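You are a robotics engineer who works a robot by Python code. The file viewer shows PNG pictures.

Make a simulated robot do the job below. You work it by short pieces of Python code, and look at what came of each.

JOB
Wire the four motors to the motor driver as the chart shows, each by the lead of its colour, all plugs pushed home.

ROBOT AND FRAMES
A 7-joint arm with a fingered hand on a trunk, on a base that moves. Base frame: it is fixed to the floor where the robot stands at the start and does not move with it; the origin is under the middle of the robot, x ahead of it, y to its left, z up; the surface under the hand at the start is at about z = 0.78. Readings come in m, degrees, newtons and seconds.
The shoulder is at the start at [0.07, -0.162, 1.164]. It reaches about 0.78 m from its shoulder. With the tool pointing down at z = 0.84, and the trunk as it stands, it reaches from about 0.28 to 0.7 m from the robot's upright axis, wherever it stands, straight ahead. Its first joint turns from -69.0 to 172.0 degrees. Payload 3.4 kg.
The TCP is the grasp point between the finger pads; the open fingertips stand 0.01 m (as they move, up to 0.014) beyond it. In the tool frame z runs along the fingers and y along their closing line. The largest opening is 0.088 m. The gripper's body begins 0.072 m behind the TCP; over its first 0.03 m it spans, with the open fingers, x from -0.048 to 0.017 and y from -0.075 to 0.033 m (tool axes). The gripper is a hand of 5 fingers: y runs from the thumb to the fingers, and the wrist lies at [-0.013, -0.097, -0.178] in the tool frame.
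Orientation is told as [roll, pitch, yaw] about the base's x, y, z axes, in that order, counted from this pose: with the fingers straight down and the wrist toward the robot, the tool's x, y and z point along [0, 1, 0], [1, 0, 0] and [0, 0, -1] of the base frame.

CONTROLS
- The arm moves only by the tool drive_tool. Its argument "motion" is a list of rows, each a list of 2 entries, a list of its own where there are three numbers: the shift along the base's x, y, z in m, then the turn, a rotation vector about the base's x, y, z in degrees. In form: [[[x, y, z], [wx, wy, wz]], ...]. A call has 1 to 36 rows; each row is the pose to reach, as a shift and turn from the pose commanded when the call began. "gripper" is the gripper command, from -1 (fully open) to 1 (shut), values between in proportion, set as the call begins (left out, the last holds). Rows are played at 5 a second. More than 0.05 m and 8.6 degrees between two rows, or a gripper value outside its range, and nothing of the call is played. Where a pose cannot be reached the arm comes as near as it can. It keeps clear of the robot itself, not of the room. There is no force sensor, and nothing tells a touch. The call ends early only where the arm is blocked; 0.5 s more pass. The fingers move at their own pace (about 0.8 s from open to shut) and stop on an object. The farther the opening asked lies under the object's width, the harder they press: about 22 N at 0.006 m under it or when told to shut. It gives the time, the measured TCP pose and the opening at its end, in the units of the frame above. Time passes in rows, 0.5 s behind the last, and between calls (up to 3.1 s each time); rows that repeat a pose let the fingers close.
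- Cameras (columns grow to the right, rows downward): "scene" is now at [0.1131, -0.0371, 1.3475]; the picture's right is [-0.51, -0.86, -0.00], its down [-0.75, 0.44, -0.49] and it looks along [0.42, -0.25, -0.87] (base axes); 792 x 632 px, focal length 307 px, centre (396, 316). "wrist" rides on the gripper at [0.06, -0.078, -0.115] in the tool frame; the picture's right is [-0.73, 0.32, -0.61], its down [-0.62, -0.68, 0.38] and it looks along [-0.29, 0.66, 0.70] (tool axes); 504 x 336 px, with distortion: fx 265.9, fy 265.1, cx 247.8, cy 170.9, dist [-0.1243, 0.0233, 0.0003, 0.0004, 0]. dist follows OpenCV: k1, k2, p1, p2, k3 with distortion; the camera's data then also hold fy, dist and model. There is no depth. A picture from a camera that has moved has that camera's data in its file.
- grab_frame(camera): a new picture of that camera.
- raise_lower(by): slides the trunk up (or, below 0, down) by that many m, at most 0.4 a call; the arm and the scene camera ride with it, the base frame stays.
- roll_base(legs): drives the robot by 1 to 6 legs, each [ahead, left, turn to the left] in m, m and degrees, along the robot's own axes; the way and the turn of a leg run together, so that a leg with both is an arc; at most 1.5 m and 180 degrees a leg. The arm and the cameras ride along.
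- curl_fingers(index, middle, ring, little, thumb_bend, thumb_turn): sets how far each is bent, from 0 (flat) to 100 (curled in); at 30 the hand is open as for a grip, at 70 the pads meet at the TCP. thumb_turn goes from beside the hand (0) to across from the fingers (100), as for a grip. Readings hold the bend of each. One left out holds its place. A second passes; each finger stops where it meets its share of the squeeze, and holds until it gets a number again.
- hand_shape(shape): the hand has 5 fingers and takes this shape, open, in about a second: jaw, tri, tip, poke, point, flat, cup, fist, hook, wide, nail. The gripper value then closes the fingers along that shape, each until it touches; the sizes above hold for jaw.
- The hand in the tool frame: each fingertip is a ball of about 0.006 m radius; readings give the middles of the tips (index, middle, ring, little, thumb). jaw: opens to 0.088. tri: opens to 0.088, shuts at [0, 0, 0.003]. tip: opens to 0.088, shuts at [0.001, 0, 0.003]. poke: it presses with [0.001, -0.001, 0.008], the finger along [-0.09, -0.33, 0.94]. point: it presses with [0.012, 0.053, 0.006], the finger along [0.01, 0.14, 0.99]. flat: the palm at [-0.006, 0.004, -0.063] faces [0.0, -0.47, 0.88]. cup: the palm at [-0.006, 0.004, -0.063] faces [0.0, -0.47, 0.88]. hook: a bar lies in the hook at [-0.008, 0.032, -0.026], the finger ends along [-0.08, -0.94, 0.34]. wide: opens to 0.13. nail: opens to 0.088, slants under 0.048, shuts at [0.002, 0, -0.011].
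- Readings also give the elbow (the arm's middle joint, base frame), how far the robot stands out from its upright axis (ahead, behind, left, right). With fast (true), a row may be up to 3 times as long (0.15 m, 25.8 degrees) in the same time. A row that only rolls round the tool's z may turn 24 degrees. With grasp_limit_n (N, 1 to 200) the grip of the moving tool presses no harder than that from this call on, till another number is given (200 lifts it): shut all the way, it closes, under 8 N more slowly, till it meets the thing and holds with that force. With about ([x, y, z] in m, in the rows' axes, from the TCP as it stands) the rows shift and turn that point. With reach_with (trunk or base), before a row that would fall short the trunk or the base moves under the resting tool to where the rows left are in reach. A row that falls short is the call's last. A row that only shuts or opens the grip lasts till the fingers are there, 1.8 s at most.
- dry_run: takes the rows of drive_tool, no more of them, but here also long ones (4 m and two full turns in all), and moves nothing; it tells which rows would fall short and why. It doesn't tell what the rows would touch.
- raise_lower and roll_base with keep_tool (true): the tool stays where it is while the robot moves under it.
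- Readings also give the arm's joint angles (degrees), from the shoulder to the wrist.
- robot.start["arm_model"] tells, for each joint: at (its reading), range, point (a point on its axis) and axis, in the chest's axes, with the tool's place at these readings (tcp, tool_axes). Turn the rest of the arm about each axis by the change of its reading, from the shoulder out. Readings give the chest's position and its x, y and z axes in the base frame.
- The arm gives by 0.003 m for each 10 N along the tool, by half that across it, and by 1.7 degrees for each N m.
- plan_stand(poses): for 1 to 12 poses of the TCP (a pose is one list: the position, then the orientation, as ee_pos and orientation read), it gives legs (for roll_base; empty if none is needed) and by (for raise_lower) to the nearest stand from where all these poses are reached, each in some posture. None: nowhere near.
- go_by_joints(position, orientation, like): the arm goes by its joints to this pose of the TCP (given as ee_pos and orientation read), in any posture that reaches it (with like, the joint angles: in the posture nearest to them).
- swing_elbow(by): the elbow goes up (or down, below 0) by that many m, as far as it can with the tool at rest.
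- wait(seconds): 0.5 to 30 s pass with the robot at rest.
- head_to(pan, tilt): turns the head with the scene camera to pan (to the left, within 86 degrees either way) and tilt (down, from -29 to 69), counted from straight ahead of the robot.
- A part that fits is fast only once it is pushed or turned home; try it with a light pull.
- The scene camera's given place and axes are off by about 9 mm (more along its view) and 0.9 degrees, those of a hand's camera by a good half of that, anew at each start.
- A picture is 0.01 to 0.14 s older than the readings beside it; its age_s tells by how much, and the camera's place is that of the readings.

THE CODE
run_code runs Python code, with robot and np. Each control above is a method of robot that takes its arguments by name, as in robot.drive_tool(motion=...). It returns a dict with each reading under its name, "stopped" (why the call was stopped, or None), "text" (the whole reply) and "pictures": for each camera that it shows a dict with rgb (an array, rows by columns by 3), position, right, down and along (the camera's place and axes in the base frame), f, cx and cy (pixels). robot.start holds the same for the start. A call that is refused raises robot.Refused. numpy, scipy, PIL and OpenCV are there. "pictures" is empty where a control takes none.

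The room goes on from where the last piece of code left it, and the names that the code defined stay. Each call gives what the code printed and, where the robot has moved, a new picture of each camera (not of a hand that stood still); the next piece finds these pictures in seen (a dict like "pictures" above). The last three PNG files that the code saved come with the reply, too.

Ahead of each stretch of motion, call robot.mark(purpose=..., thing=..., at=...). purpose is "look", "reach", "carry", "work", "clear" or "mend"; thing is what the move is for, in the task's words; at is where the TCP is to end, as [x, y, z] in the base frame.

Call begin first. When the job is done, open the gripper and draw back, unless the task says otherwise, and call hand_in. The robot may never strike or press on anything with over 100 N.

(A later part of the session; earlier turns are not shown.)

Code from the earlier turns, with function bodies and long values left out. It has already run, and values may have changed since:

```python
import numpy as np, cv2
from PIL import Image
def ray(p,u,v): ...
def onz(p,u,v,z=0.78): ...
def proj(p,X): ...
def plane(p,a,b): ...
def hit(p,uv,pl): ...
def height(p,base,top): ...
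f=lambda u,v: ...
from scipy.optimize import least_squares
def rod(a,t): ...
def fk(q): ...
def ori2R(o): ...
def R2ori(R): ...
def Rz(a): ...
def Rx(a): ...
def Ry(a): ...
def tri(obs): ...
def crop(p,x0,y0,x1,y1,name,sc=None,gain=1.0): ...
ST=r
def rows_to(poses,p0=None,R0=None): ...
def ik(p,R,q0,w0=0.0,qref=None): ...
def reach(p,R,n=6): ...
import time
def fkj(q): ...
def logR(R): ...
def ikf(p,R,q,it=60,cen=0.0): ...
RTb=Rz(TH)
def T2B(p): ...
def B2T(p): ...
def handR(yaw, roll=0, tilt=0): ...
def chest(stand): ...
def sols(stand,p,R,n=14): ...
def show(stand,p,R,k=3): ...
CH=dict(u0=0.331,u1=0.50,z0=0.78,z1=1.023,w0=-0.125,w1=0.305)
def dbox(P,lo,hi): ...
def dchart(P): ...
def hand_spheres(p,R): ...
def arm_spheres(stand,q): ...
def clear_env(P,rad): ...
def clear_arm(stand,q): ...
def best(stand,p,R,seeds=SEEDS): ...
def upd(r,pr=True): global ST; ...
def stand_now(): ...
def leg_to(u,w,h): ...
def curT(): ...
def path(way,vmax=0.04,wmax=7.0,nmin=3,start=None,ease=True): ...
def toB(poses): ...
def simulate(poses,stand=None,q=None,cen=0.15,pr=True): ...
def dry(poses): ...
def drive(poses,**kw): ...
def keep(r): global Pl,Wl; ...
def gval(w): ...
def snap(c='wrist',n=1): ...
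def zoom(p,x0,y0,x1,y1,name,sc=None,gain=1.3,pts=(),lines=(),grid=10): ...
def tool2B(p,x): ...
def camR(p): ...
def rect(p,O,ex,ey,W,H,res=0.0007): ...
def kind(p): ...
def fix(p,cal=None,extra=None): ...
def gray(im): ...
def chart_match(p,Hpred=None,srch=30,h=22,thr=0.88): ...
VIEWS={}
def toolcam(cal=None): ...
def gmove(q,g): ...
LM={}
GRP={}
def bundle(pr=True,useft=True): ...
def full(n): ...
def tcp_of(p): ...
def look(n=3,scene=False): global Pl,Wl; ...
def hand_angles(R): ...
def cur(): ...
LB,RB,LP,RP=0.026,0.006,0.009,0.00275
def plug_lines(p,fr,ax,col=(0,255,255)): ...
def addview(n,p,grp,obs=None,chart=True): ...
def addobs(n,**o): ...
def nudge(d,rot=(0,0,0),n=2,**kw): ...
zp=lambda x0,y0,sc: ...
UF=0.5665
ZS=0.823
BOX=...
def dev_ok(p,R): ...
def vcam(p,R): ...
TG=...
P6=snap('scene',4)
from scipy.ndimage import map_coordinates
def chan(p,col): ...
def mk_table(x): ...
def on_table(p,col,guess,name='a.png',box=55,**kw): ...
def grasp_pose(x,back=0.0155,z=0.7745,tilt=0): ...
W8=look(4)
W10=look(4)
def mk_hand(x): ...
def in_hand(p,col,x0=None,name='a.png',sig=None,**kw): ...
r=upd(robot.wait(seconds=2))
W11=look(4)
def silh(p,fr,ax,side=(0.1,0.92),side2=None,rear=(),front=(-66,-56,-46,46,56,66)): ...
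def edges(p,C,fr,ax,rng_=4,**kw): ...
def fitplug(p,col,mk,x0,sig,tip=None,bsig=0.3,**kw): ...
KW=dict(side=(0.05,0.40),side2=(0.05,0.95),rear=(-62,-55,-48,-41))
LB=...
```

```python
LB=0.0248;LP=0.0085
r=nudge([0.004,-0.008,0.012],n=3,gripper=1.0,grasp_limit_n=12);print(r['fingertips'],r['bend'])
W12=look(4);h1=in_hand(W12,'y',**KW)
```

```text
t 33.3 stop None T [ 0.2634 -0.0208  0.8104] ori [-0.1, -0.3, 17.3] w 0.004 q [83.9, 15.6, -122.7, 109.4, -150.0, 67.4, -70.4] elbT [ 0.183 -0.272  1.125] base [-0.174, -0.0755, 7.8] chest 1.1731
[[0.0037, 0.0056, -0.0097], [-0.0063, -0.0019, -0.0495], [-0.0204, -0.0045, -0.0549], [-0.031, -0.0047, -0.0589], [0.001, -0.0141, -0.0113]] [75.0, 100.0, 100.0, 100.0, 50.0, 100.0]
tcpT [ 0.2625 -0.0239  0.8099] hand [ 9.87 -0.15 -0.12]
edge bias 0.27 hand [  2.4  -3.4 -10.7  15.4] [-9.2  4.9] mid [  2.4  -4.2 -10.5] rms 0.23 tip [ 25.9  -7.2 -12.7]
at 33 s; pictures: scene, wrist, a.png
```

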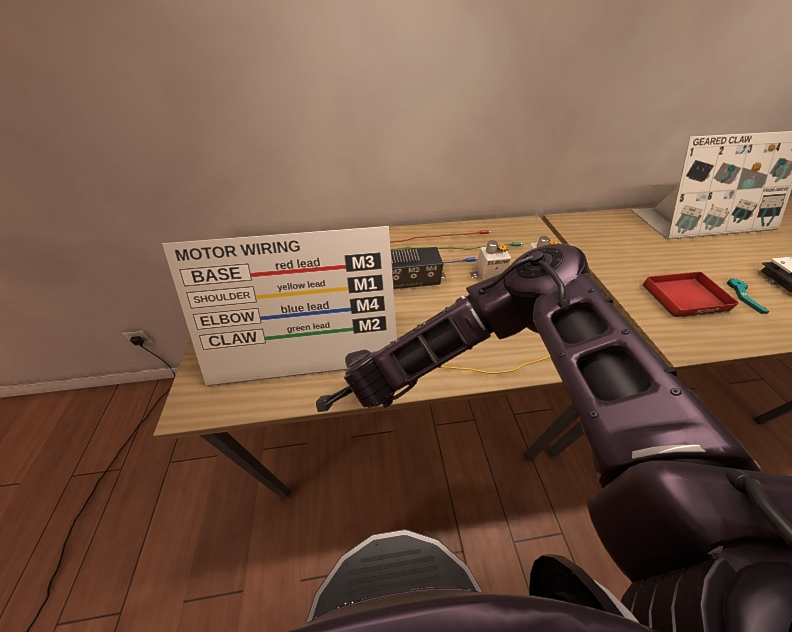

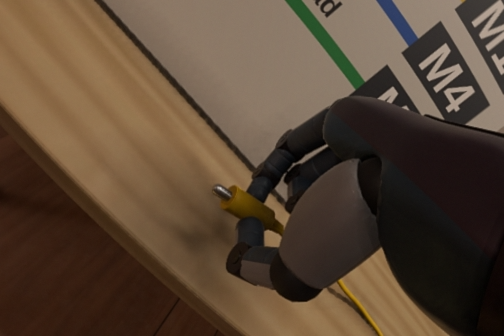

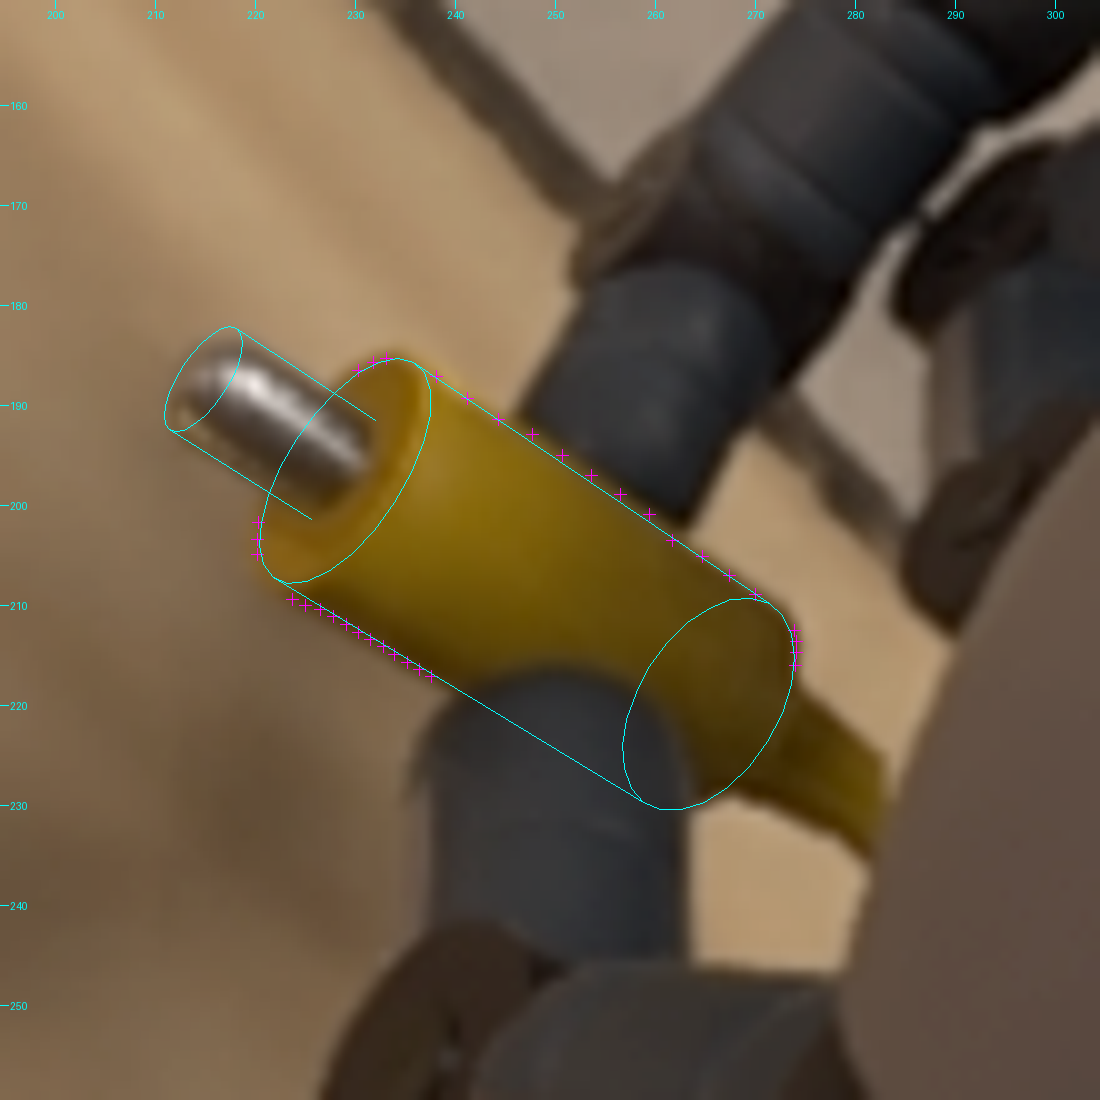

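```python
zoom(W12,200,80,400,320,'a.png',gain=2.0)
tc=toolcam()
for n,uv,x in [('iDIP',(265,172),0.004),('iPIP',(297,143),0.005),('iMCP',(350,115),0.008),('tIP',(243,262),0.001),('tMCP',(295,275),0.001)]:
    print(n,hit(tc,uv,(np.array([1.,0,0]),x)))
zoom(P6,400,265,540,375,'b.png',gain=1.6)
```

```text
iDIP [ 0.004   0.0232 -0.0107]
iPIP [ 0.005   0.0318 -0.0336]
iMCP [ 0.008   0.0223 -0.0686]
tIP [ 0.001  -0.0313 -0.017 ]
tMCP [ 0.001  -0.0405 -0.0492]
at 33 s; pictures: a.png, b.png
```

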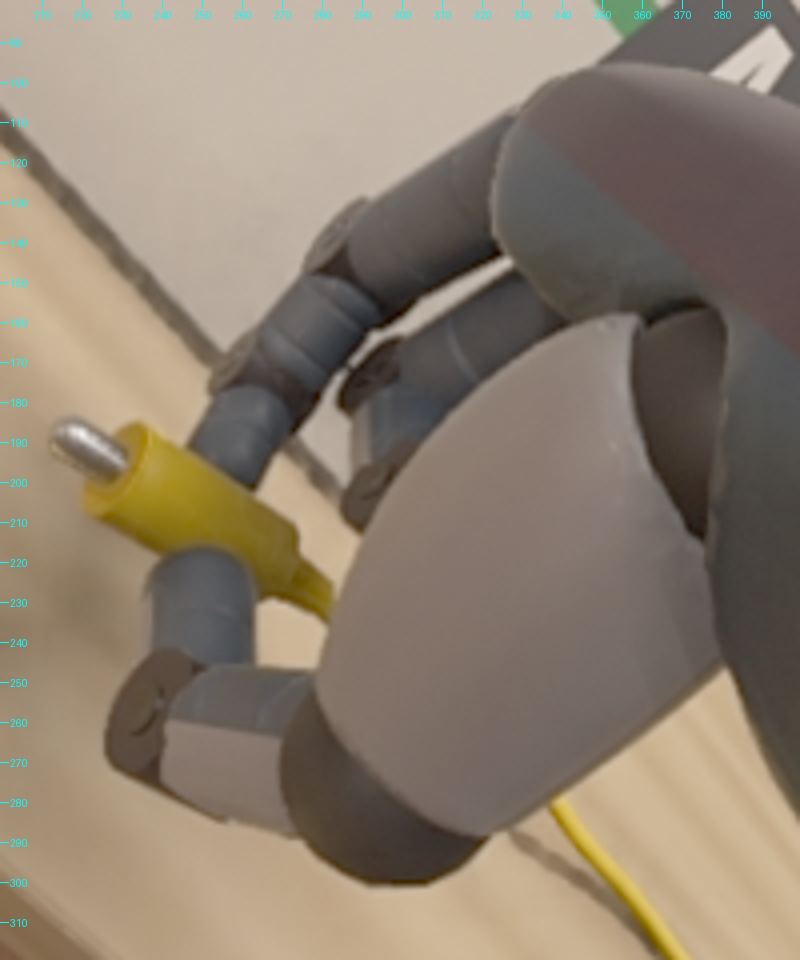

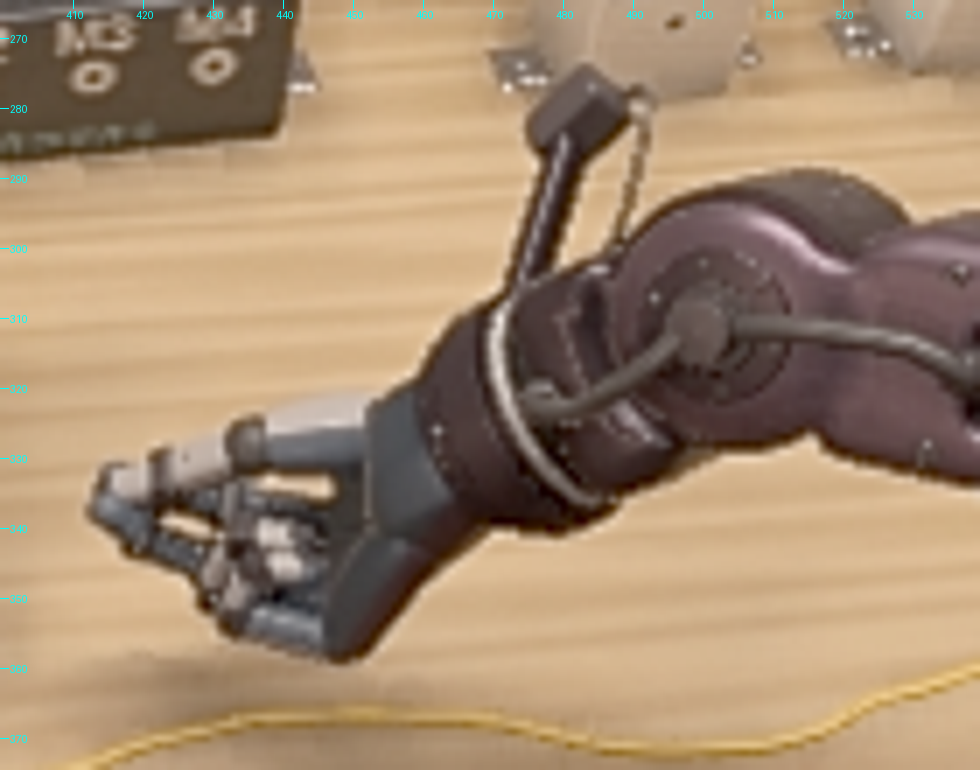

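```python
HS=np.array([[0.004,0.023,-0.011,0.008],[0.005,0.032,-0.034,0.009],[0.006,0.027,-0.052,0.009],[0.007,0.02,-0.07,0.013],[-0.035,0.02,-0.07,0.013],[-0.014,0.02,-0.07,0.013],[-0.01,0.02,-0.036,0.009],[-0.036,0.018,-0.042,0.009],
 [0.001,-0.031,-0.017,0.009],[0.001,-0.040,-0.049,0.012],[0.003,-0.035,-0.08,0.014],[-0.005,-0.015,-0.09,0.022],[-0.026,-0.015,-0.09,0.022],[-0.015,-0.05,-0.115,0.033],[-0.013,-0.073,-0.146,0.036],[-0.013,-0.097,-0.178,0.04],[0.061,-0.083,-0.119,0.019],[0.035,-0.08,-0.135,0.01]])
def dgusset(P):
    out=[]
    for w in(-0.03,0.221):
        a=np.array([0.497,0.78]);n=np.array([0.962,0.272]);Q=P[:,[0,2]]
        d1=(Q-a)@n;d2=(Q-np.array([CH['u0'],CH['z0']]))@np.array([-0.866,0.5]);d=np.maximum(np.maximum(d1,d2),0)
        out.append(np.hypot(d,P[:,1]-w))
    return np.minimum(*out)
_dchart=dchart
def dchart(P): return np.minimum(np.minimum(_dchart(P),dgusset(P)),dbox(P,[0.32,-0.115,0.77],[0.507,0.306,0.784]))
p0,R0=curT()
ps=path([([0.28,-0.075,0.83],handR(-25,15,3)),([0.345,-0.18,0.84],handR(-90,58,8))],vmax=0.03,wmax=6)
q,*_=simulate(ps);t=dry(ps)
pe,Re=ps[-1]
print([dev_ok(pe+np.array([0.14,-0.01,0])*t,Re)['chart'] for t in np.linspace(0,1,7)])
r=drive(ps);print(r['fingertips']);W13=look(4,True);h1=in_hand(W13,'y',h1,**KW)
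```

```text
sim n 22 err 0.0000 marg 12 {'a_chart': 0.121, 'a_table': 0.168, 'a_wall': 0.542, 'a_dev': 0.249, 'a_self': 0.051, 'h_chart': 0.021, 'h_table': 0.034, 'h_wall': 0.492, 'h_dev': 0.191} q [ 71.  47. -93.  86. -89.  55. -49.]
dry: every row is in reach
[0.059, 0.056, 0.059, 0.068, 0.08, 0.095, 0.098]
t 38.7 stop None T [ 0.3471 -0.1776  0.8415] ori [8.3, 58.1, -82.0] w 0.0043 q [73.3, 46.0, -96.5, 85.1, -86.8, 52.6, -49.3] elbT [ 0.105 -0.415  1.108] base [-0.174, -0.0755, 7.8] chest 1.1773
[[0.0029, 0.0048, -0.0101], [-0.0063, -0.0019, -0.0495], [-0.0204, -0.0045, -0.0549], [-0.031, -0.0047, -0.0589], [0.0022, -0.0132, -0.0108]]
tcpT [ 0.347  -0.1781  0.841 ] hand [-97.    58.52   4.4 ]
edge bias 0.37 hand [  2.6  -3.9 -10.8  16.6] [-1.3  8.5] mid [  2.6  -4.2 -10.5] rms 0.12 tip [ 27.3  -4.4 -14.5]
at 40 s; pictures: scene, wrist, a.png
```

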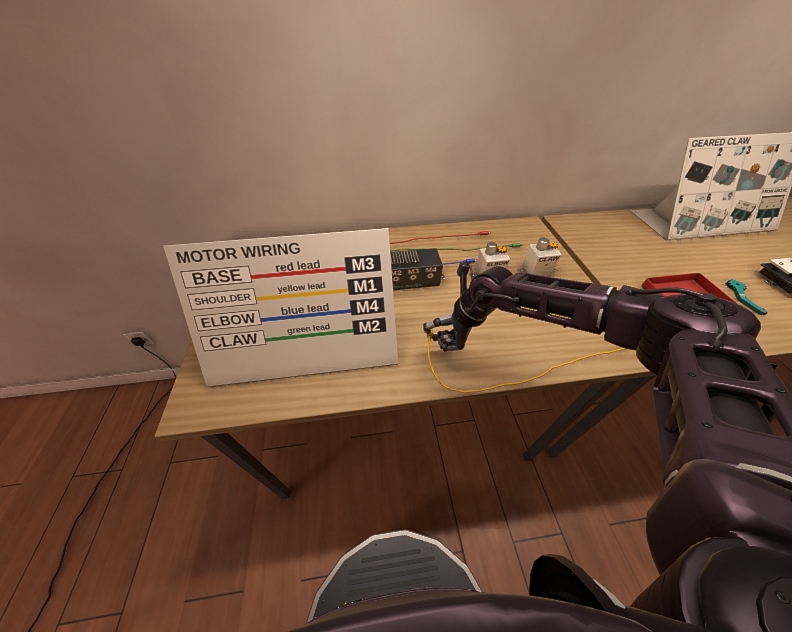

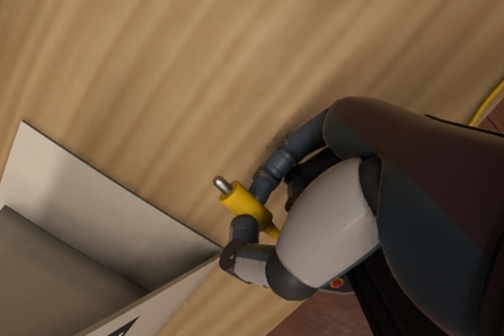

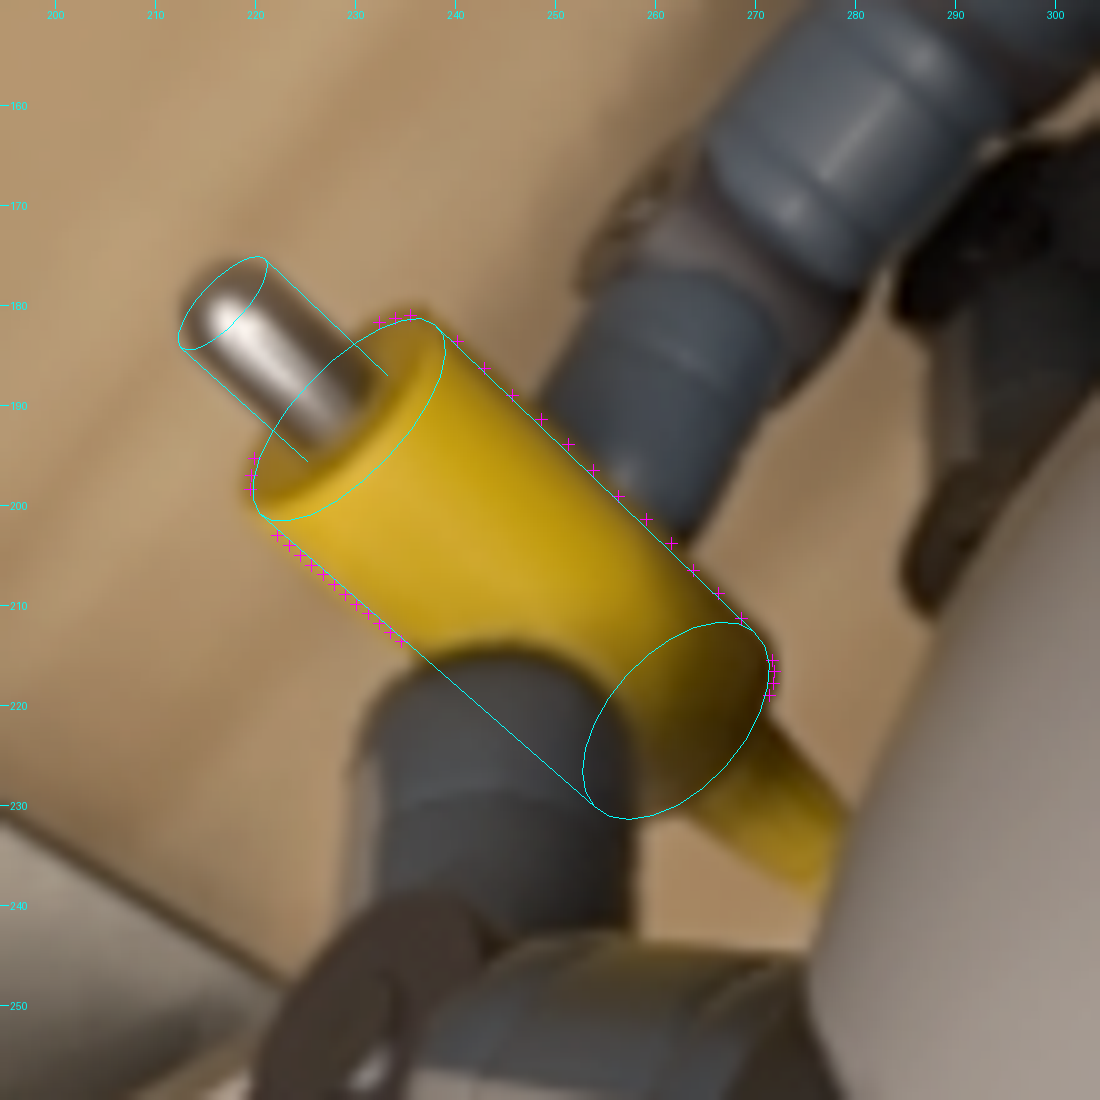

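```python
PIN=np.array([0.0025,-0.0037,-0.0107])
def Rin(ax):
    v=np.cross([1.,0,0],ax);s_=np.linalg.norm(v);return np.eye(3) if s_<1e-9 else rod(v/s_,np.arctan2(s_,ax[0]))
def pose_for(tipT,h,roll,yaw=0,pitch=0,xt=0):
    """tool pose that puts the pin's tip at tipT, the plug heading yaw / pitch up (table frame); xt leans the hand back about the pinch"""
    fr,ax=mk_hand(h);Rp=Rz(yaw)@Ry(-pitch)@handR(-90,roll,0)
    R=Rp@Rin(ax).T;pin=np.array(tipT)-Rp[:,0]*(h[3]+LP);R=R@Ry(xt)
    return pin-R@np.array(h[:3]),R
p0,R0=curT()
for st in [(0.0,-0.1,0,1.177),(0.02,-0.15,5,1.177),(0.0,-0.2,15,1.177),(0.02,-0.12,10,1.177)]:
    print(st);q=np.array(ST['joint angles'])
    s0=np.array(stand_now())
    for t in np.linspace(0.2,1,5):q,*_=simulate([(p0,R0)],tuple(s0+(np.array(st)-s0)*t),q,pr=t==1)
    simulate(path([([0.46,-0.15,0.83],handR(-90,58,12)),pose_for([UF+LP,-0.093,ZS],h1,55,xt=5)]),st,q)
for ro in (35,45,55,65):
  for xt in (0,5,10):print(ro,xt,dev_ok(*pose_for([UF-0.01,-0.093,ZS],h1,ro,xt=xt)),dev_ok(*pose_for([UF+LP,-0.093,ZS],h1,ro,xt=xt))['dev'])
```

```text
(0.0, -0.1, 0, 1.177)
sim n 1 err 0.0000 marg 13 {'a_chart': 0.153, 'a_table': 0.185, 'a_wall': 0.541, 'a_dev': 0.248, 'a_self': 0.107, 'h_chart': 0.057, 'h_table': 0.039, 'h_wall': 0.491, 'h_dev': 0.19} q [  56.   60.  -91.  131. -124.   58.   -9.]
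sim n 8 err 0.0000 marg 16 {'a_chart': 0.053, 'a_table': 0.166, 'a_wall': 0.303, 'a_dev': 0.081, 'a_self': 0.05, 'h_chart': 0.026, 'h_table': 0.013, 'h_wall': 0.264, 'h_dev': -0.004} q [ 73.  19. -98.  62. -81.  61. -53.]
(0.02, -0.15, 5, 1.177)
sim n 1 err 0.0000 marg 6 {'a_chart': 0.153, 'a_table': 0.185, 'a_wall': 0.541, 'a_dev': 0.248, 'a_self': 0.103, 'h_chart': 0.057, 'h_table': 0.039, 'h_wall': 0.491, 'h_dev': 0.19} q [  53.   57.  -91.  138. -134.   63.    6.]
sim n 8 err 0.0000 marg 10 {'a_chart': 0.053, 'a_table': 0.166, 'a_wall': 0.303, 'a_dev': 0.081, 'a_self': 0.055, 'h_chart': 0.026, 'h_table': 0.013, 'h_wall': 0.264, 'h_dev': -0.004} q [ 72.  22. -98.  72. -87.  59. -40.]
(0.0, -0.2, 15, 1.177)
sim n 1 err 0.0000 marg 7 {'a_chart': 0.153, 'a_table': 0.185, 'a_wall': 0.526, 'a_dev': 0.248, 'a_self': 0.104, 'h_chart': 0.057, 'h_table': 0.039, 'h_wall': 0.491, 'h_dev': 0.19} q [  52.   57.  -90.  137. -137.   64.   16.]
sim n 8 err 0.0000 marg 10 {'a_chart': 0.053, 'a_table': 0.166, 'a_wall': 0.303, 'a_dev': 0.081, 'a_self': 0.062, 'h_chart': 0.026, 'h_table': 0.013, 'h_wall': 0.264, 'h_dev': -0.004} q [ 72.  27. -96.  70. -87.  58. -37.]
(0.02, -0.12, 10, 1.177)
sim n 1 err 0.0000 marg 4 {'a_chart': 0.153, 'a_table': 0.185, 'a_wall': 0.541, 'a_dev': 0.248, 'a_self': 0.114, 'h_chart': 0.057, 'h_table': 0.039, 'h_wall': 0.491, 'h_dev': 0.19} q [  45.   69.  -85.  140. -135.   58.    2.]
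sim n 8 err 0.0000 marg 7 {'a_chart': 0.053, 'a_table': 0.166, 'a_wall': 0.303, 'a_dev': 0.081, 'a_self': 0.073, 'h_chart': 0.026, 'h_table': 0.013, 'h_wall': 0.264, 'h_dev': -0.004} q [ 71.  34. -95.  79. -89.  59. -40.]
35 0 {'chart': 0.027, 'table': 0.02, 'wall': 0.274, 'dev': 0.009} -0.009
35 5 {'chart': 0.025, 'table': 0.02, 'wall': 0.283, 'dev': 0.015} -0.004
35 10 {'chart': 0.013, 'table': 0.02, 'wall': 0.292, 'dev': 0.02} 0.001
45 0 {'chart': 0.024, 'table': 0.016, 'wall': 0.274, 'dev': 0.009} -0.009
45 5 {'chart': 0.024, 'table': 0.016, 'wall': 0.283, 'dev': 0.015} -0.004
45 10 {'chart': 0.023, 'table': 0.016, 'wall': 0.292, 'dev': 0.02} 0.001
55 0 {'chart': 0.022, 'table': 0.013, 'wall': 0.274, 'dev': 0.009} -0.009
55 5 {'chart': 0.023, 'table': 0.013, 'wall': 0.283, 'dev': 0.015} -0.004
55 10 {'chart': 0.023, 'table': 0.013, 'wall': 0.292, 'dev': 0.02} 0.001
65 0 {'chart': 0.021, 'table': 0.011, 'wall': 0.274, 'dev': 0.009} -0.01
65 5 {'chart': 0.021, 'table': 0.011, 'wall': 0.283, 'dev': 0.015} -0.004
65 10 {'chart': 0.021, 'table': 0.011, 'wall': 0.292, 'dev': 0.02} 0.001
at 40 s; pictures: none, as the robot has not moved
```

```python
r=upd(robot.roll_base(legs=[leg_to(0.0,-0.10,0)],keep_tool=True));print(stand_now(),r['stands out'])
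W14=look(2)
LK=([0.445,-0.175,0.835],handR(-92,58,22))
q=vcam(*LK);print(q['position'],{k:tuple(int(x) for x in proj(q,v)) for k,v in TG.items()})
ps=path([LK],vmax=0.03);simulate(ps);dry(ps)
```

```text
t 44.1 stop None T [ 0.3472 -0.1787  0.8415] ori [8.3, 58.4, -82.6] w 0.0049 q [66.2, 58.1, -101.7, 130.6, -123.9, 53.4, -4.9] elbT [ 0.231 -0.51   1.098] base [0.0094, -0.1024, 7.2] chest 1.1798
(np.float64(-0.005600450016799917), np.float64(-0.1021293050970647), -0.20000000000000018, np.float64(1.1798)) [0.411, 0.261, 0.261, 0.476]
tcpT [ 0.3455 -0.1787  0.8422] hand [-96.96  58.59   4.38]
[ 0.4537 -0.2391  0.9628] {'M1': (50, 229), 'M3': (69, 101), 'SH': (38, 372), 'BA': (32, 437), 'foot': (197, 232), 'foot2': (140, 375), 'blueL': (-4, 243)}
sim n 6 err 0.0000 marg 15 {'a_chart': 0.109, 'a_table': 0.172, 'a_wall': 0.486, 'a_dev': 0.194, 'a_self': 0.095, 'h_chart': 0.051, 'h_table': 0.034, 'h_wall': 0.426, 'h_dev': 0.115} q [  57.   50.  -88.  117. -131.   57.    2.]
dry: every row is in reach
at 44 s; pictures: scene, wrist
```

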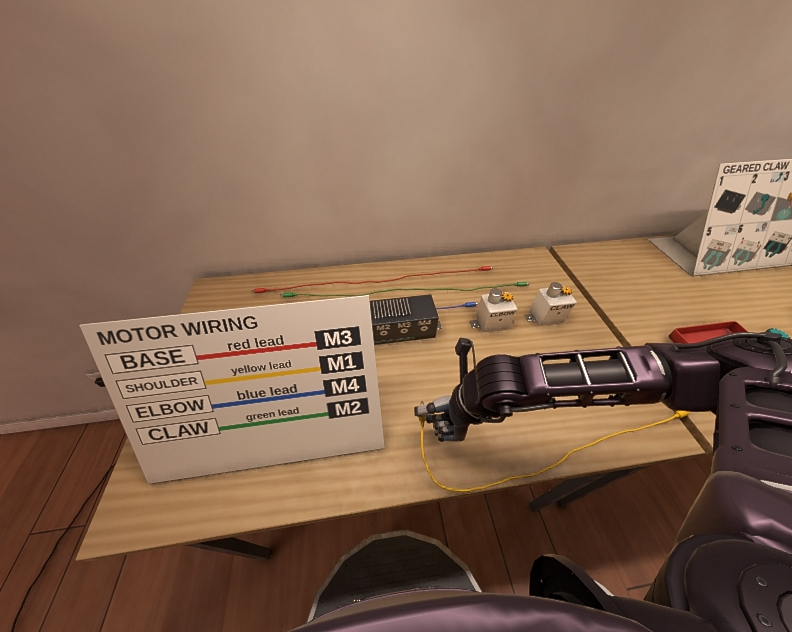

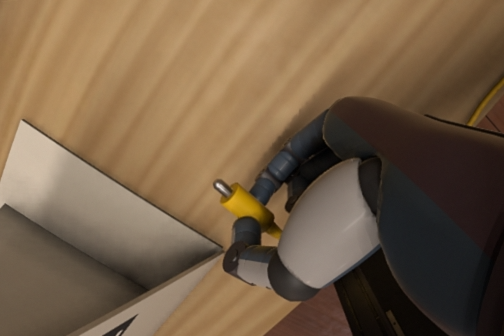

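```python
P14=snap('scene',4);addview('P14',P14,2)
LK=([0.46,-0.17,0.832],handR(-92,58,24))
r=drive(path([LK],vmax=0.03));W15=look(4,True);P15=Pl;h1=in_hand(W15,'y',h1,**KW)
zoom(W15,0,0,230,336,'b.png',gain=1.6,grid=20);zoom(P14,365,280,590,350,'c.png',sc=7)
```

```text
t 45.7 stop None T [ 0.4592 -0.1684  0.8325] ori [23.7, 58.0, -85.0] w 0.0048 q [64.8, 47.7, -96.4, 114.5, -132.6, 53.3, 8.4] elbT [ 0.266 -0.471  1.079] base [0.0092, -0.1024, 7.2] chest 1.1791
tcpT [ 0.46   -0.1698  0.8321] hand [-112.76   60.2    12.26]
edge bias 0.35 hand [  2.5  -3.7 -10.7  15.4] [-3.9  4.8] mid [  2.5  -4.1 -10.4] rms 0.09 tip [ 26.2  -5.3 -12.7]
at 46 s; pictures: scene, wrist, a.png, b.png, c.png
```

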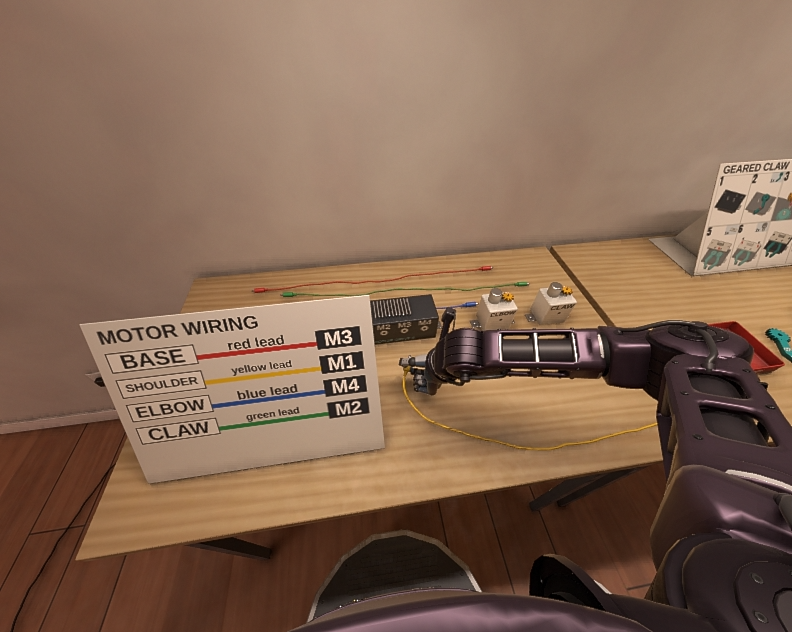

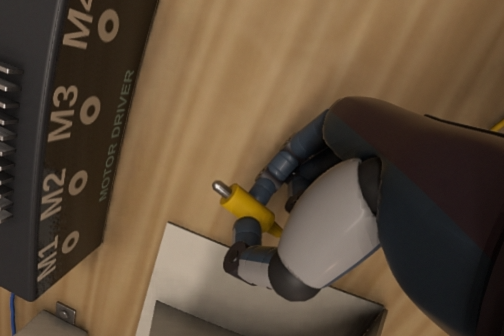

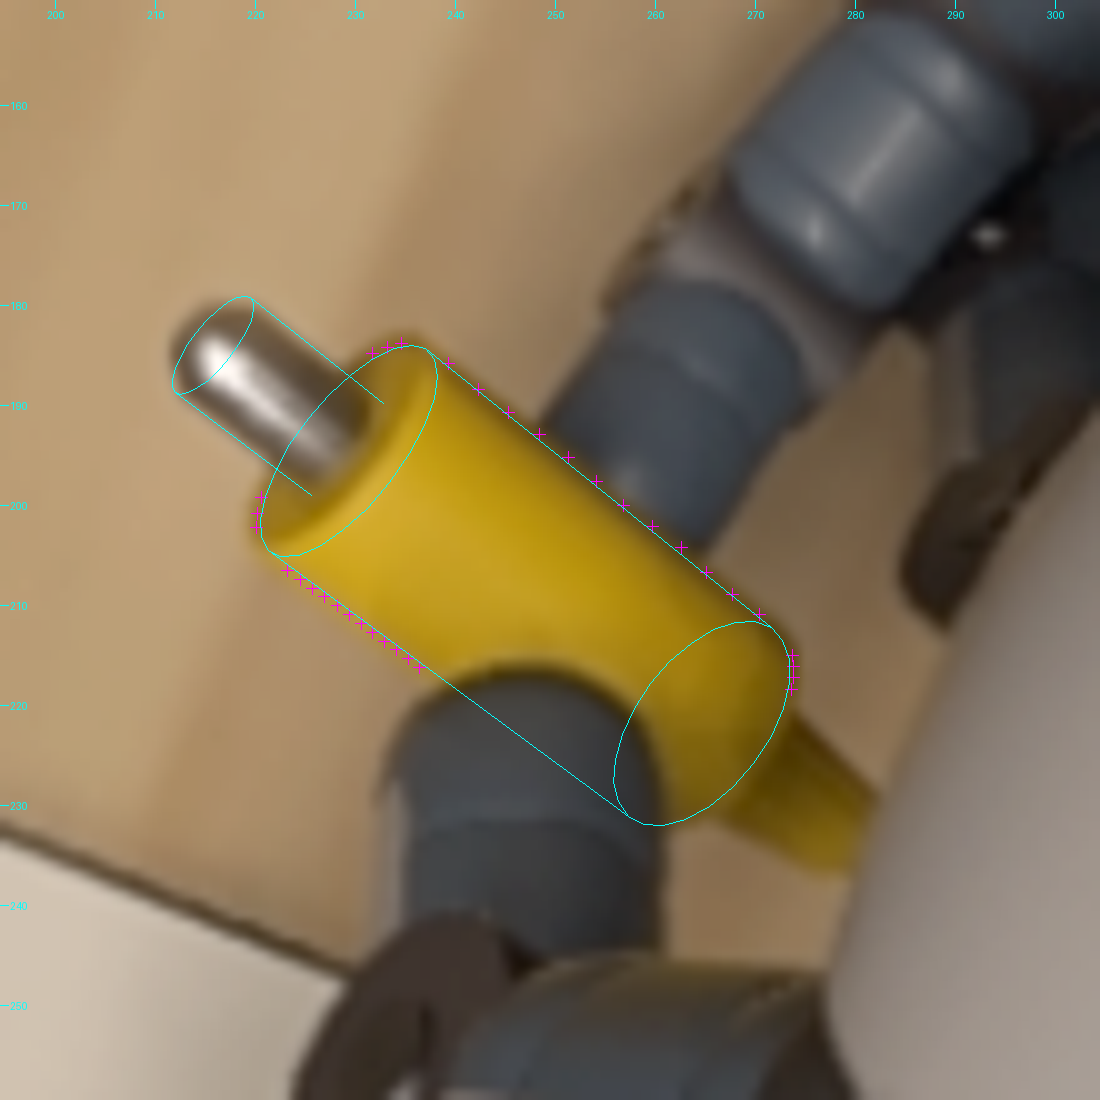

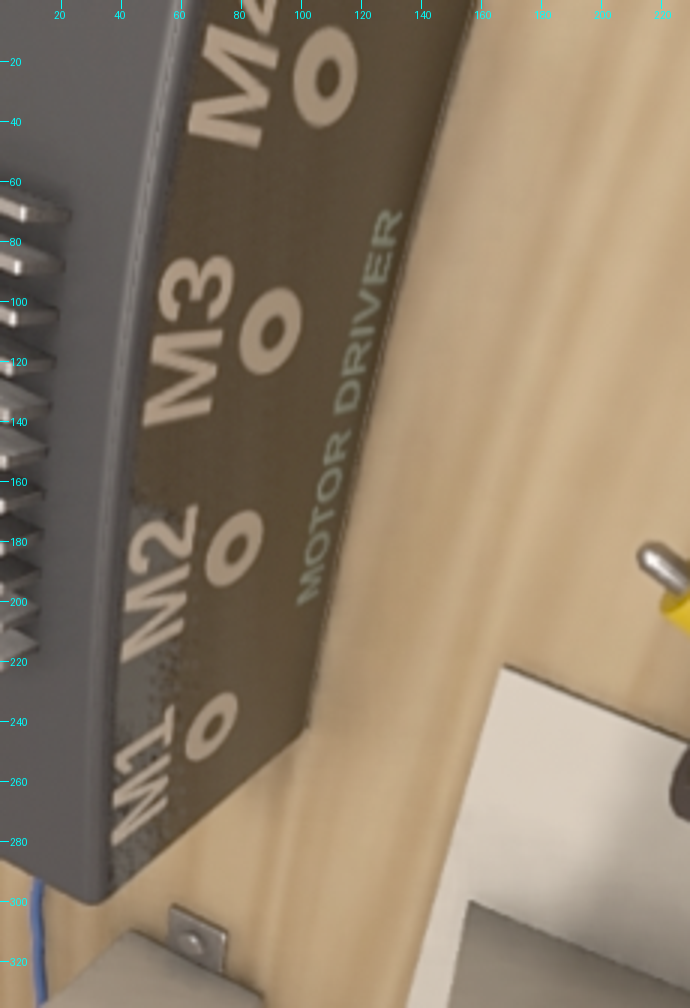

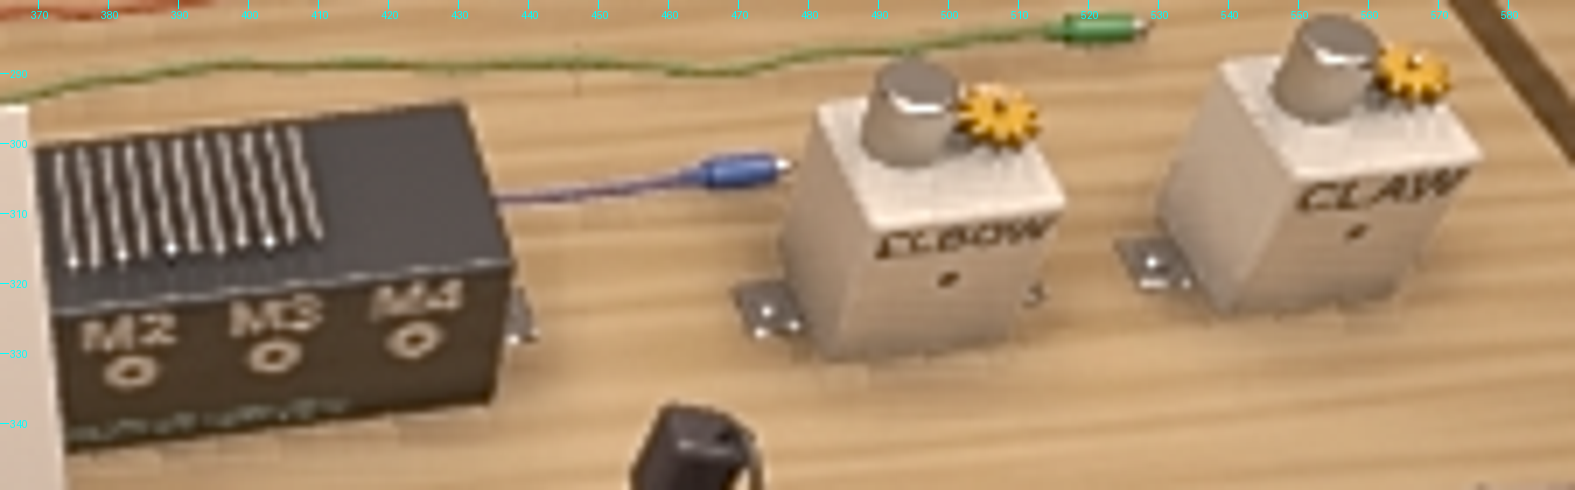

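```python
SOCK={'M1':[UF,-0.093,ZS],'M2':[UF,-0.141,ZS],'M3':[UF,-0.189,ZS],'M4':[UF,-0.238,ZS],'ELBOW':[UF,-0.426,ZS],'CLAW':[UF,-0.577,ZS],'SH':[UF,0.097,ZS],'BA':[UF,0.247,ZS]}
def face(F,c,half=0.016,res=0.0002):
    a=np.arange(-half,half+1e-9,res);A,Bz=np.meshgrid(-a,-a);X=(np.array(c)+np.stack([0*A,A,Bz],-1))@RTb.T
    uv=proj(F,X).astype(np.float32);return cv2.remap(F['rgb'],uv[...,0],uv[...,1],cv2.INTER_CUBIC),X
def find_sock(F,name,srch=0.006,show=None):
    res=0.0002;ring=name[0]=='M';im,X=face(F,SOCK[name],0.011+srch,res);g=cv2.cvtColor(im,cv2.COLOR_RGB2GRAY).astype(np.float32)
    h=int((0.0105 if ring else 0.0065)/res);yy,xx=np.mgrid[-h:h+1,-h:h+1];rr=np.hypot(xx,yy)*res
    T=((rr>0.0035)&(rr<0.0085)).astype(np.float32) if ring else (rr>0.0033).astype(np.float32)
    T=cv2.GaussianBlur(T,(0,0),3);m=cv2.matchTemplate(g,T,cv2.TM_CCOEFF_NORMED);k=(m.shape[0]-1)//2;n=int(srch/res);m2=np.full_like(m,-1);m2[k-n+1:k+n,k-n+1:k+n]=m[k-n+1:k+n,k-n+1:k+n]
    _,mv,_,(a,b)=cv2.minMaxLoc(m2)
    da=(m[b,a-1]-m[b,a+1])/(2*(m[b,a-1]-2*mv+m[b,a+1]));db=(m[b-1,a]-m[b+1,a])/(2*(m[b-1,a]-2*mv+m[b+1,a]))
    Xc=X[b+h,a+h]+da*(X[0,1]-X[0,0])+db*(X[1,0]-X[0,0])
    if show is not None:
        im=(255*(im/255.)**(1/1.5)).astype(np.uint8).copy();cv2.drawMarker(im,(a+h,b+h),(0,255,255),cv2.MARKER_CROSS,12);cv2.circle(im,(a+h,b+h),int(0.00275/res),(0,255,255));show.append(im)
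    return proj(F,Xc),mv,B2T(Xc)
addview('W15',W15,2,chart=False);addview('P15',P15,2)
sh=[]
for n,ks in dict(W15='M1 M2 M3 M4',P14='M2 M3 M4 ELBOW CLAW',P15='M2 M3 M4 ELBOW CLAW',P5='M2 M3 M4 CLAW',P6='M3 M4 ELBOW CLAW',P0='M3 M4 ELBOW CLAW',P1='M3 M4').items():
    for k in ks.split():
        uv,mv,X=find_sock(full(n),k,show=sh);print(n,k,round(mv,2),X);VIEWS[n]['obs'][k]=uv
while len(sh)%8:sh.append(sh[0]*0)
Image.fromarray(np.vstack([np.hstack(sh[i:i+8]) for i in range(0,len(sh),8)])).save('a.png')
addview('W13',W13,1,chart=False);addview('W14',W14,2,chart=False)
def corner(p,uv,w=4):
    g=cv2.cvtColor(p['rgb'],cv2.COLOR_RGB2GRAY);return cv2.cornerSubPix(g,np.float32([[uv]]),(w,w),(-1,-1),(3,40,0.01))[0,0]
ims=[]
for n in('W6','W13','W14','W15'):
    for k,X in dict(ftR=[0.506,-0.112,0.783],gus=[0.496,-0.0295,0.783]).items():
        uv=proj(full(n),T2B(X));x0,y0=int(uv[0])-14,int(uv[1])-14;print(n,k,uv,x0,y0)
        im=np.pad(VIEWS[n]['p']['rgb'],((20,20),(20,20),(0,0)))[y0+20:y0+48,x0+20:x0+48];ims.append(np.array(Image.fromarray(im).resize((280,280),Image.BICUBIC)))
Image.fromarray(np.vstack([np.hstack(ims[0::2]),np.hstack(ims[1::2])])).save('b.png')
```

```text
W15 M1 0.97 [ 0.5665 -0.0893  0.8213]
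W15 M2 0.98 [ 0.5665 -0.1386  0.8215]
W15 M3 0.98 [ 0.5665 -0.1875  0.8217]
W15 M4 0.98 [ 0.5665 -0.2362  0.8218]
P14 M2 0.95 [ 0.5665 -0.1407  0.8215]
P14 M3 0.96 [ 0.5665 -0.189   0.8213]
P14 M4 0.94 [ 0.5665 -0.2371  0.8216]
P14 ELBOW 0.94 [ 0.5665 -0.4253  0.822 ]
P14 CLAW 0.93 [ 0.5665 -0.5751  0.8228]
P15 M2 0.96 [ 0.5665 -0.1407  0.8213]
P15 M3 0.95 [ 0.5665 -0.189   0.8213]
P15 M4 0.94 [ 0.5665 -0.2371  0.8218]
P15 ELBOW 0.94 [ 0.5665 -0.4252  0.8221]
P15 CLAW 0.94 [ 0.5665 -0.5753  0.8229]
P5 M2 0.82 [ 0.5665 -0.1421  0.8213]
P5 M3 0.96 [ 0.5665 -0.1895  0.8215]
P5 M4 0.93 [ 0.5665 -0.2376  0.8215]
P5 CLAW 0.94 [ 0.5665 -0.5763  0.8224]
P6 M3 0.96 [ 0.5665 -0.1892  0.8213]
P6 M4 0.94 [ 0.5665 -0.2373  0.8214]
P6 ELBOW 0.94 [ 0.5665 -0.4258  0.8218]
P6 CLAW 0.93 [ 0.5665 -0.5758  0.8221]
P0 M3 0.96 [ 0.5665 -0.1897  0.8209]
P0 M4 0.95 [ 0.5665 -0.2379  0.8211]
P0 ELBOW 0.93 [ 0.5665 -0.4261  0.8216]
P0 CLAW 0.92 [ 0.5665 -0.5759  0.8223]
P1 M3 0.95 [ 0.5665 -0.1905  0.8205]
P1 M4 0.95 [ 0.5665 -0.2384  0.8207]
W6 ftR [67.0286 86.8586] 53 72
W6 gus [ 77.2929 157.984 ] 63 143
W13 ftR [ 26.1599 122.713 ] 12 108
W13 gus [  9.4635 206.2182] -5 192
W14 ftR [ 26.1926 122.8436] 12 108
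W14 gus [  9.544 205.721] -5 191
W15 ftR [174.0604 225.5576] 160 211
W15 gus [161.9603 302.1066] 147 288
at 46 s; pictures: a.png, b.png
```

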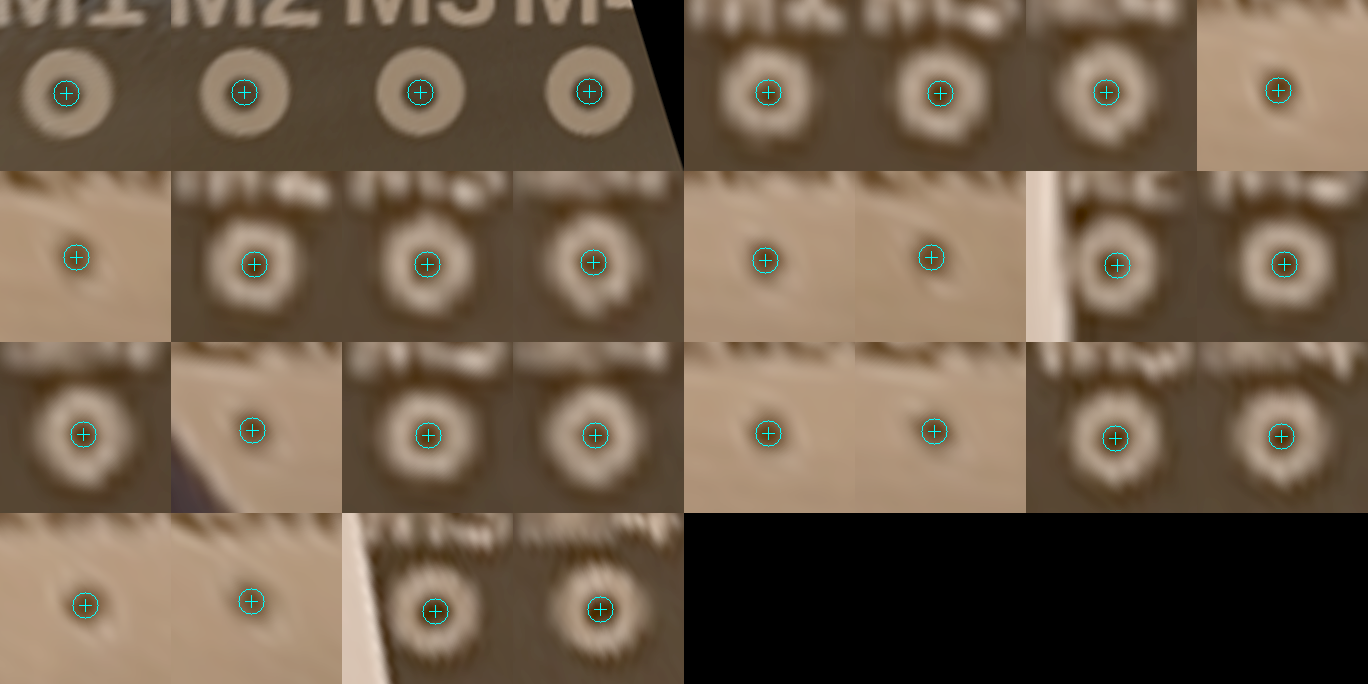

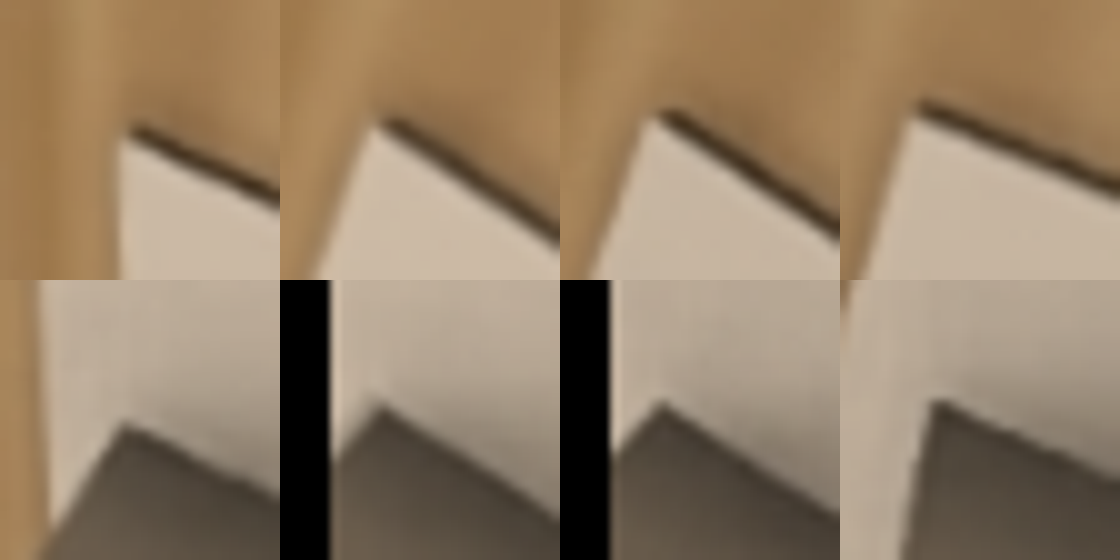

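```python
addobs('W6',ftR=(64.6,84.6),gus=(74.9,156.7));addobs('W13',ftR=(20.7,119.7),gus=(4.7,203.8));addobs('W14',ftR=(20.3,119.0),gus=(4.7,202.6));addobs('W15',ftR=(166.7,221.7),gus=(155.7,299.2))
t0=time.time();bundle();print(time.time()-t0)
for k in('M1','M2','M3','M4','ELBOW','CLAW','ftR','gus'):
    if k in LM:print(k,B2T(LM[k]))
print(toolcam()['position'])
```

```text
wrist [ 0.22  2.69  7.12 -1.04  0.1   0.07] +- [0.28 0.29 0.53 0.08 0.07 0.08]
scene [ -8.31   2.99 -11.28  -0.61   0.14  -0.1 ] +- [0.5  0.54 0.71 0.05 0.06 0.08]
grp 1 [-0.33  0.68 -0.01]
grp 2 [-0.65  0.01  0.  ]
P0 84 rms 0.17 [ 0.01  0.13  0.24  0.02  0.   -0.01]
P1 87 rms 0.15 [ 0.04  0.06 -0.25  0.01  0.02  0.  ]
W0 44 rms 0.14 [-0.04 -0.2   0.55 -0.03 -0.01  0.02]
P2 54 rms 0.11 [ 0.01 -0.01  0.01 -0.01 -0.   -0.  ]
W2 70 rms 0.20 [-0.15 -0.27 -0.6  -0.02  0.04 -0.01]
W3 15 rms 0.26 [-0.53  0.04  0.1   0.04  0.01 -0.03]
P3 54 rms 0.20 [ 0.01 -0.03  0.01 -0.   -0.01  0.  ]
W4 2 rms 0.38 [ 0.43  0.32  0.21  0.01 -0.02  0.01]
P5 93 rms 0.16 [-0.08  0.    0.02 -0.01 -0.01 -0.  ]
P6 84 rms 0.11 [-0.03 -0.08  0.03 -0.01  0.   -0.  ]
W6 16 rms 0.40 [ 0.58  0.23  0.11 -0.01 -0.03 -0.01]
P14 85 rms 0.11 [ 0.01  0.02  0.01 -0.01 -0.    0.01]
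W15 5 rms 0.19 [-0.12  0.07 -0.09  0.    0.01 -0.  ]
P15 85 rms 0.10 [ 0.07 -0.   -0.04 -0.01 -0.    0.  ]
W13 2 rms 0.42 [-0.25 -0.2  -0.28 -0.02  0.02  0.01]
W14 2 rms 0.33 [ 0.04 -0.1  -0.04 -0.   -0.   -0.01]
ft [ 0.3  1.1 -1.2 -0.3  0.3 -0.4  0.2 -0.1  1.5 -1.3  1.4  0.8 -0.3  0.4 -1.1 -0.1]
1.6199355125427246
M2 [ 0.5638 -0.1404  0.8245]
M3 [ 0.5638 -0.1884  0.8246]
M4 [ 0.5638 -0.2361  0.8247]
ELBOW [ 0.564  -0.4234  0.8249]
CLAW [ 0.565  -0.5737  0.8244]
ftR [ 0.5127 -0.1105  0.7806]
gus [ 0.502  -0.0273  0.7812]
[ 0.0561 -0.0751 -0.1091]
at 46 s; pictures: none, as the robot has not moved
```

```python
def to_robot(X,g):
    R=rod(np.array([0,0,1.]),GRP[g][2]);return R.T@(X-np.r_[GRP[g][:2],0])
for k in('M2','M3','M4','ELBOW','CLAW'):SOCK[k]=list(B2T(LM[k]))
M1=hit(full('W15'),VIEWS['W15']['obs']['M1'],(T2B([1.,0,0]),SOCK['M2'][0]));SOCK['M1']=list(B2T(M1));print(SOCK['M1'],B2T(to_robot(M1,2)))
UF=0.564;ZS=0.8247
for k in BOX:
    if not k.endswith('t'):BOX[k][0][0]=UF
h1=in_hand(W15,'y',h1,name=None,**KW)
def plug_world(W,h):
    p,R=tcp_of(W);fr,ax=mk_hand(h);return p+R@fr,R@ax
fr,ax=plug_world(W15,h1);F=fix(P15);c=proj(F,fr)
p,R=tcp_of(W15)
zoom(P15,c[0]-22,c[1]-18,c[0]+28,c[1]+32,'a.png',lines=plug_lines(F,fr,ax),pts=list(proj(F,np.array(ST['fingertips'])[[0,4]]@R.T+p)),grid=5)
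S1=B2T(to_robot(M1,2))
for d in(0.075,0.05,0.03,0.008):
    P_=pose_for(S1-[d,0,0],h1,52,xt=4);q=vcam(*P_);print(d,dev_ok(*P_),q['position'],proj(q,S1))
```

```text
[np.float64(0.5638278805855521), np.float64(-0.09205278415609507), np.float64(0.8242890634959533)] [ 0.5645 -0.0922  0.8243]
edge bias 0.39 hand [  2.5  -3.8 -10.6  15.4] [-3.4  4.2] mid [  2.5  -4.1 -10.4] rms 0.09 tip [ 26.3  -5.2 -12.4]
0.075 {'chart': 0.011, 'table': 0.015, 'wall': 0.352, 'dev': 0.072} [ 0.5237 -0.1276  0.9384] [67.3537 78.9064]
0.05 {'chart': 0.011, 'table': 0.015, 'wall': 0.327, 'dev': 0.057} [ 0.5487 -0.1276  0.9384] [119.738  117.4141]
0.03 {'chart': 0.012, 'table': 0.015, 'wall': 0.307, 'dev': 0.037} [ 0.5687 -0.1276  0.9384] [159.4966 146.2476]
0.008 {'chart': 0.024, 'table': 0.015, 'wall': 0.285, 'dev': 0.015} [ 0.5907 -0.1276  0.9384] [200.0248 175.2928]
at 46 s; pictures: a.png
```

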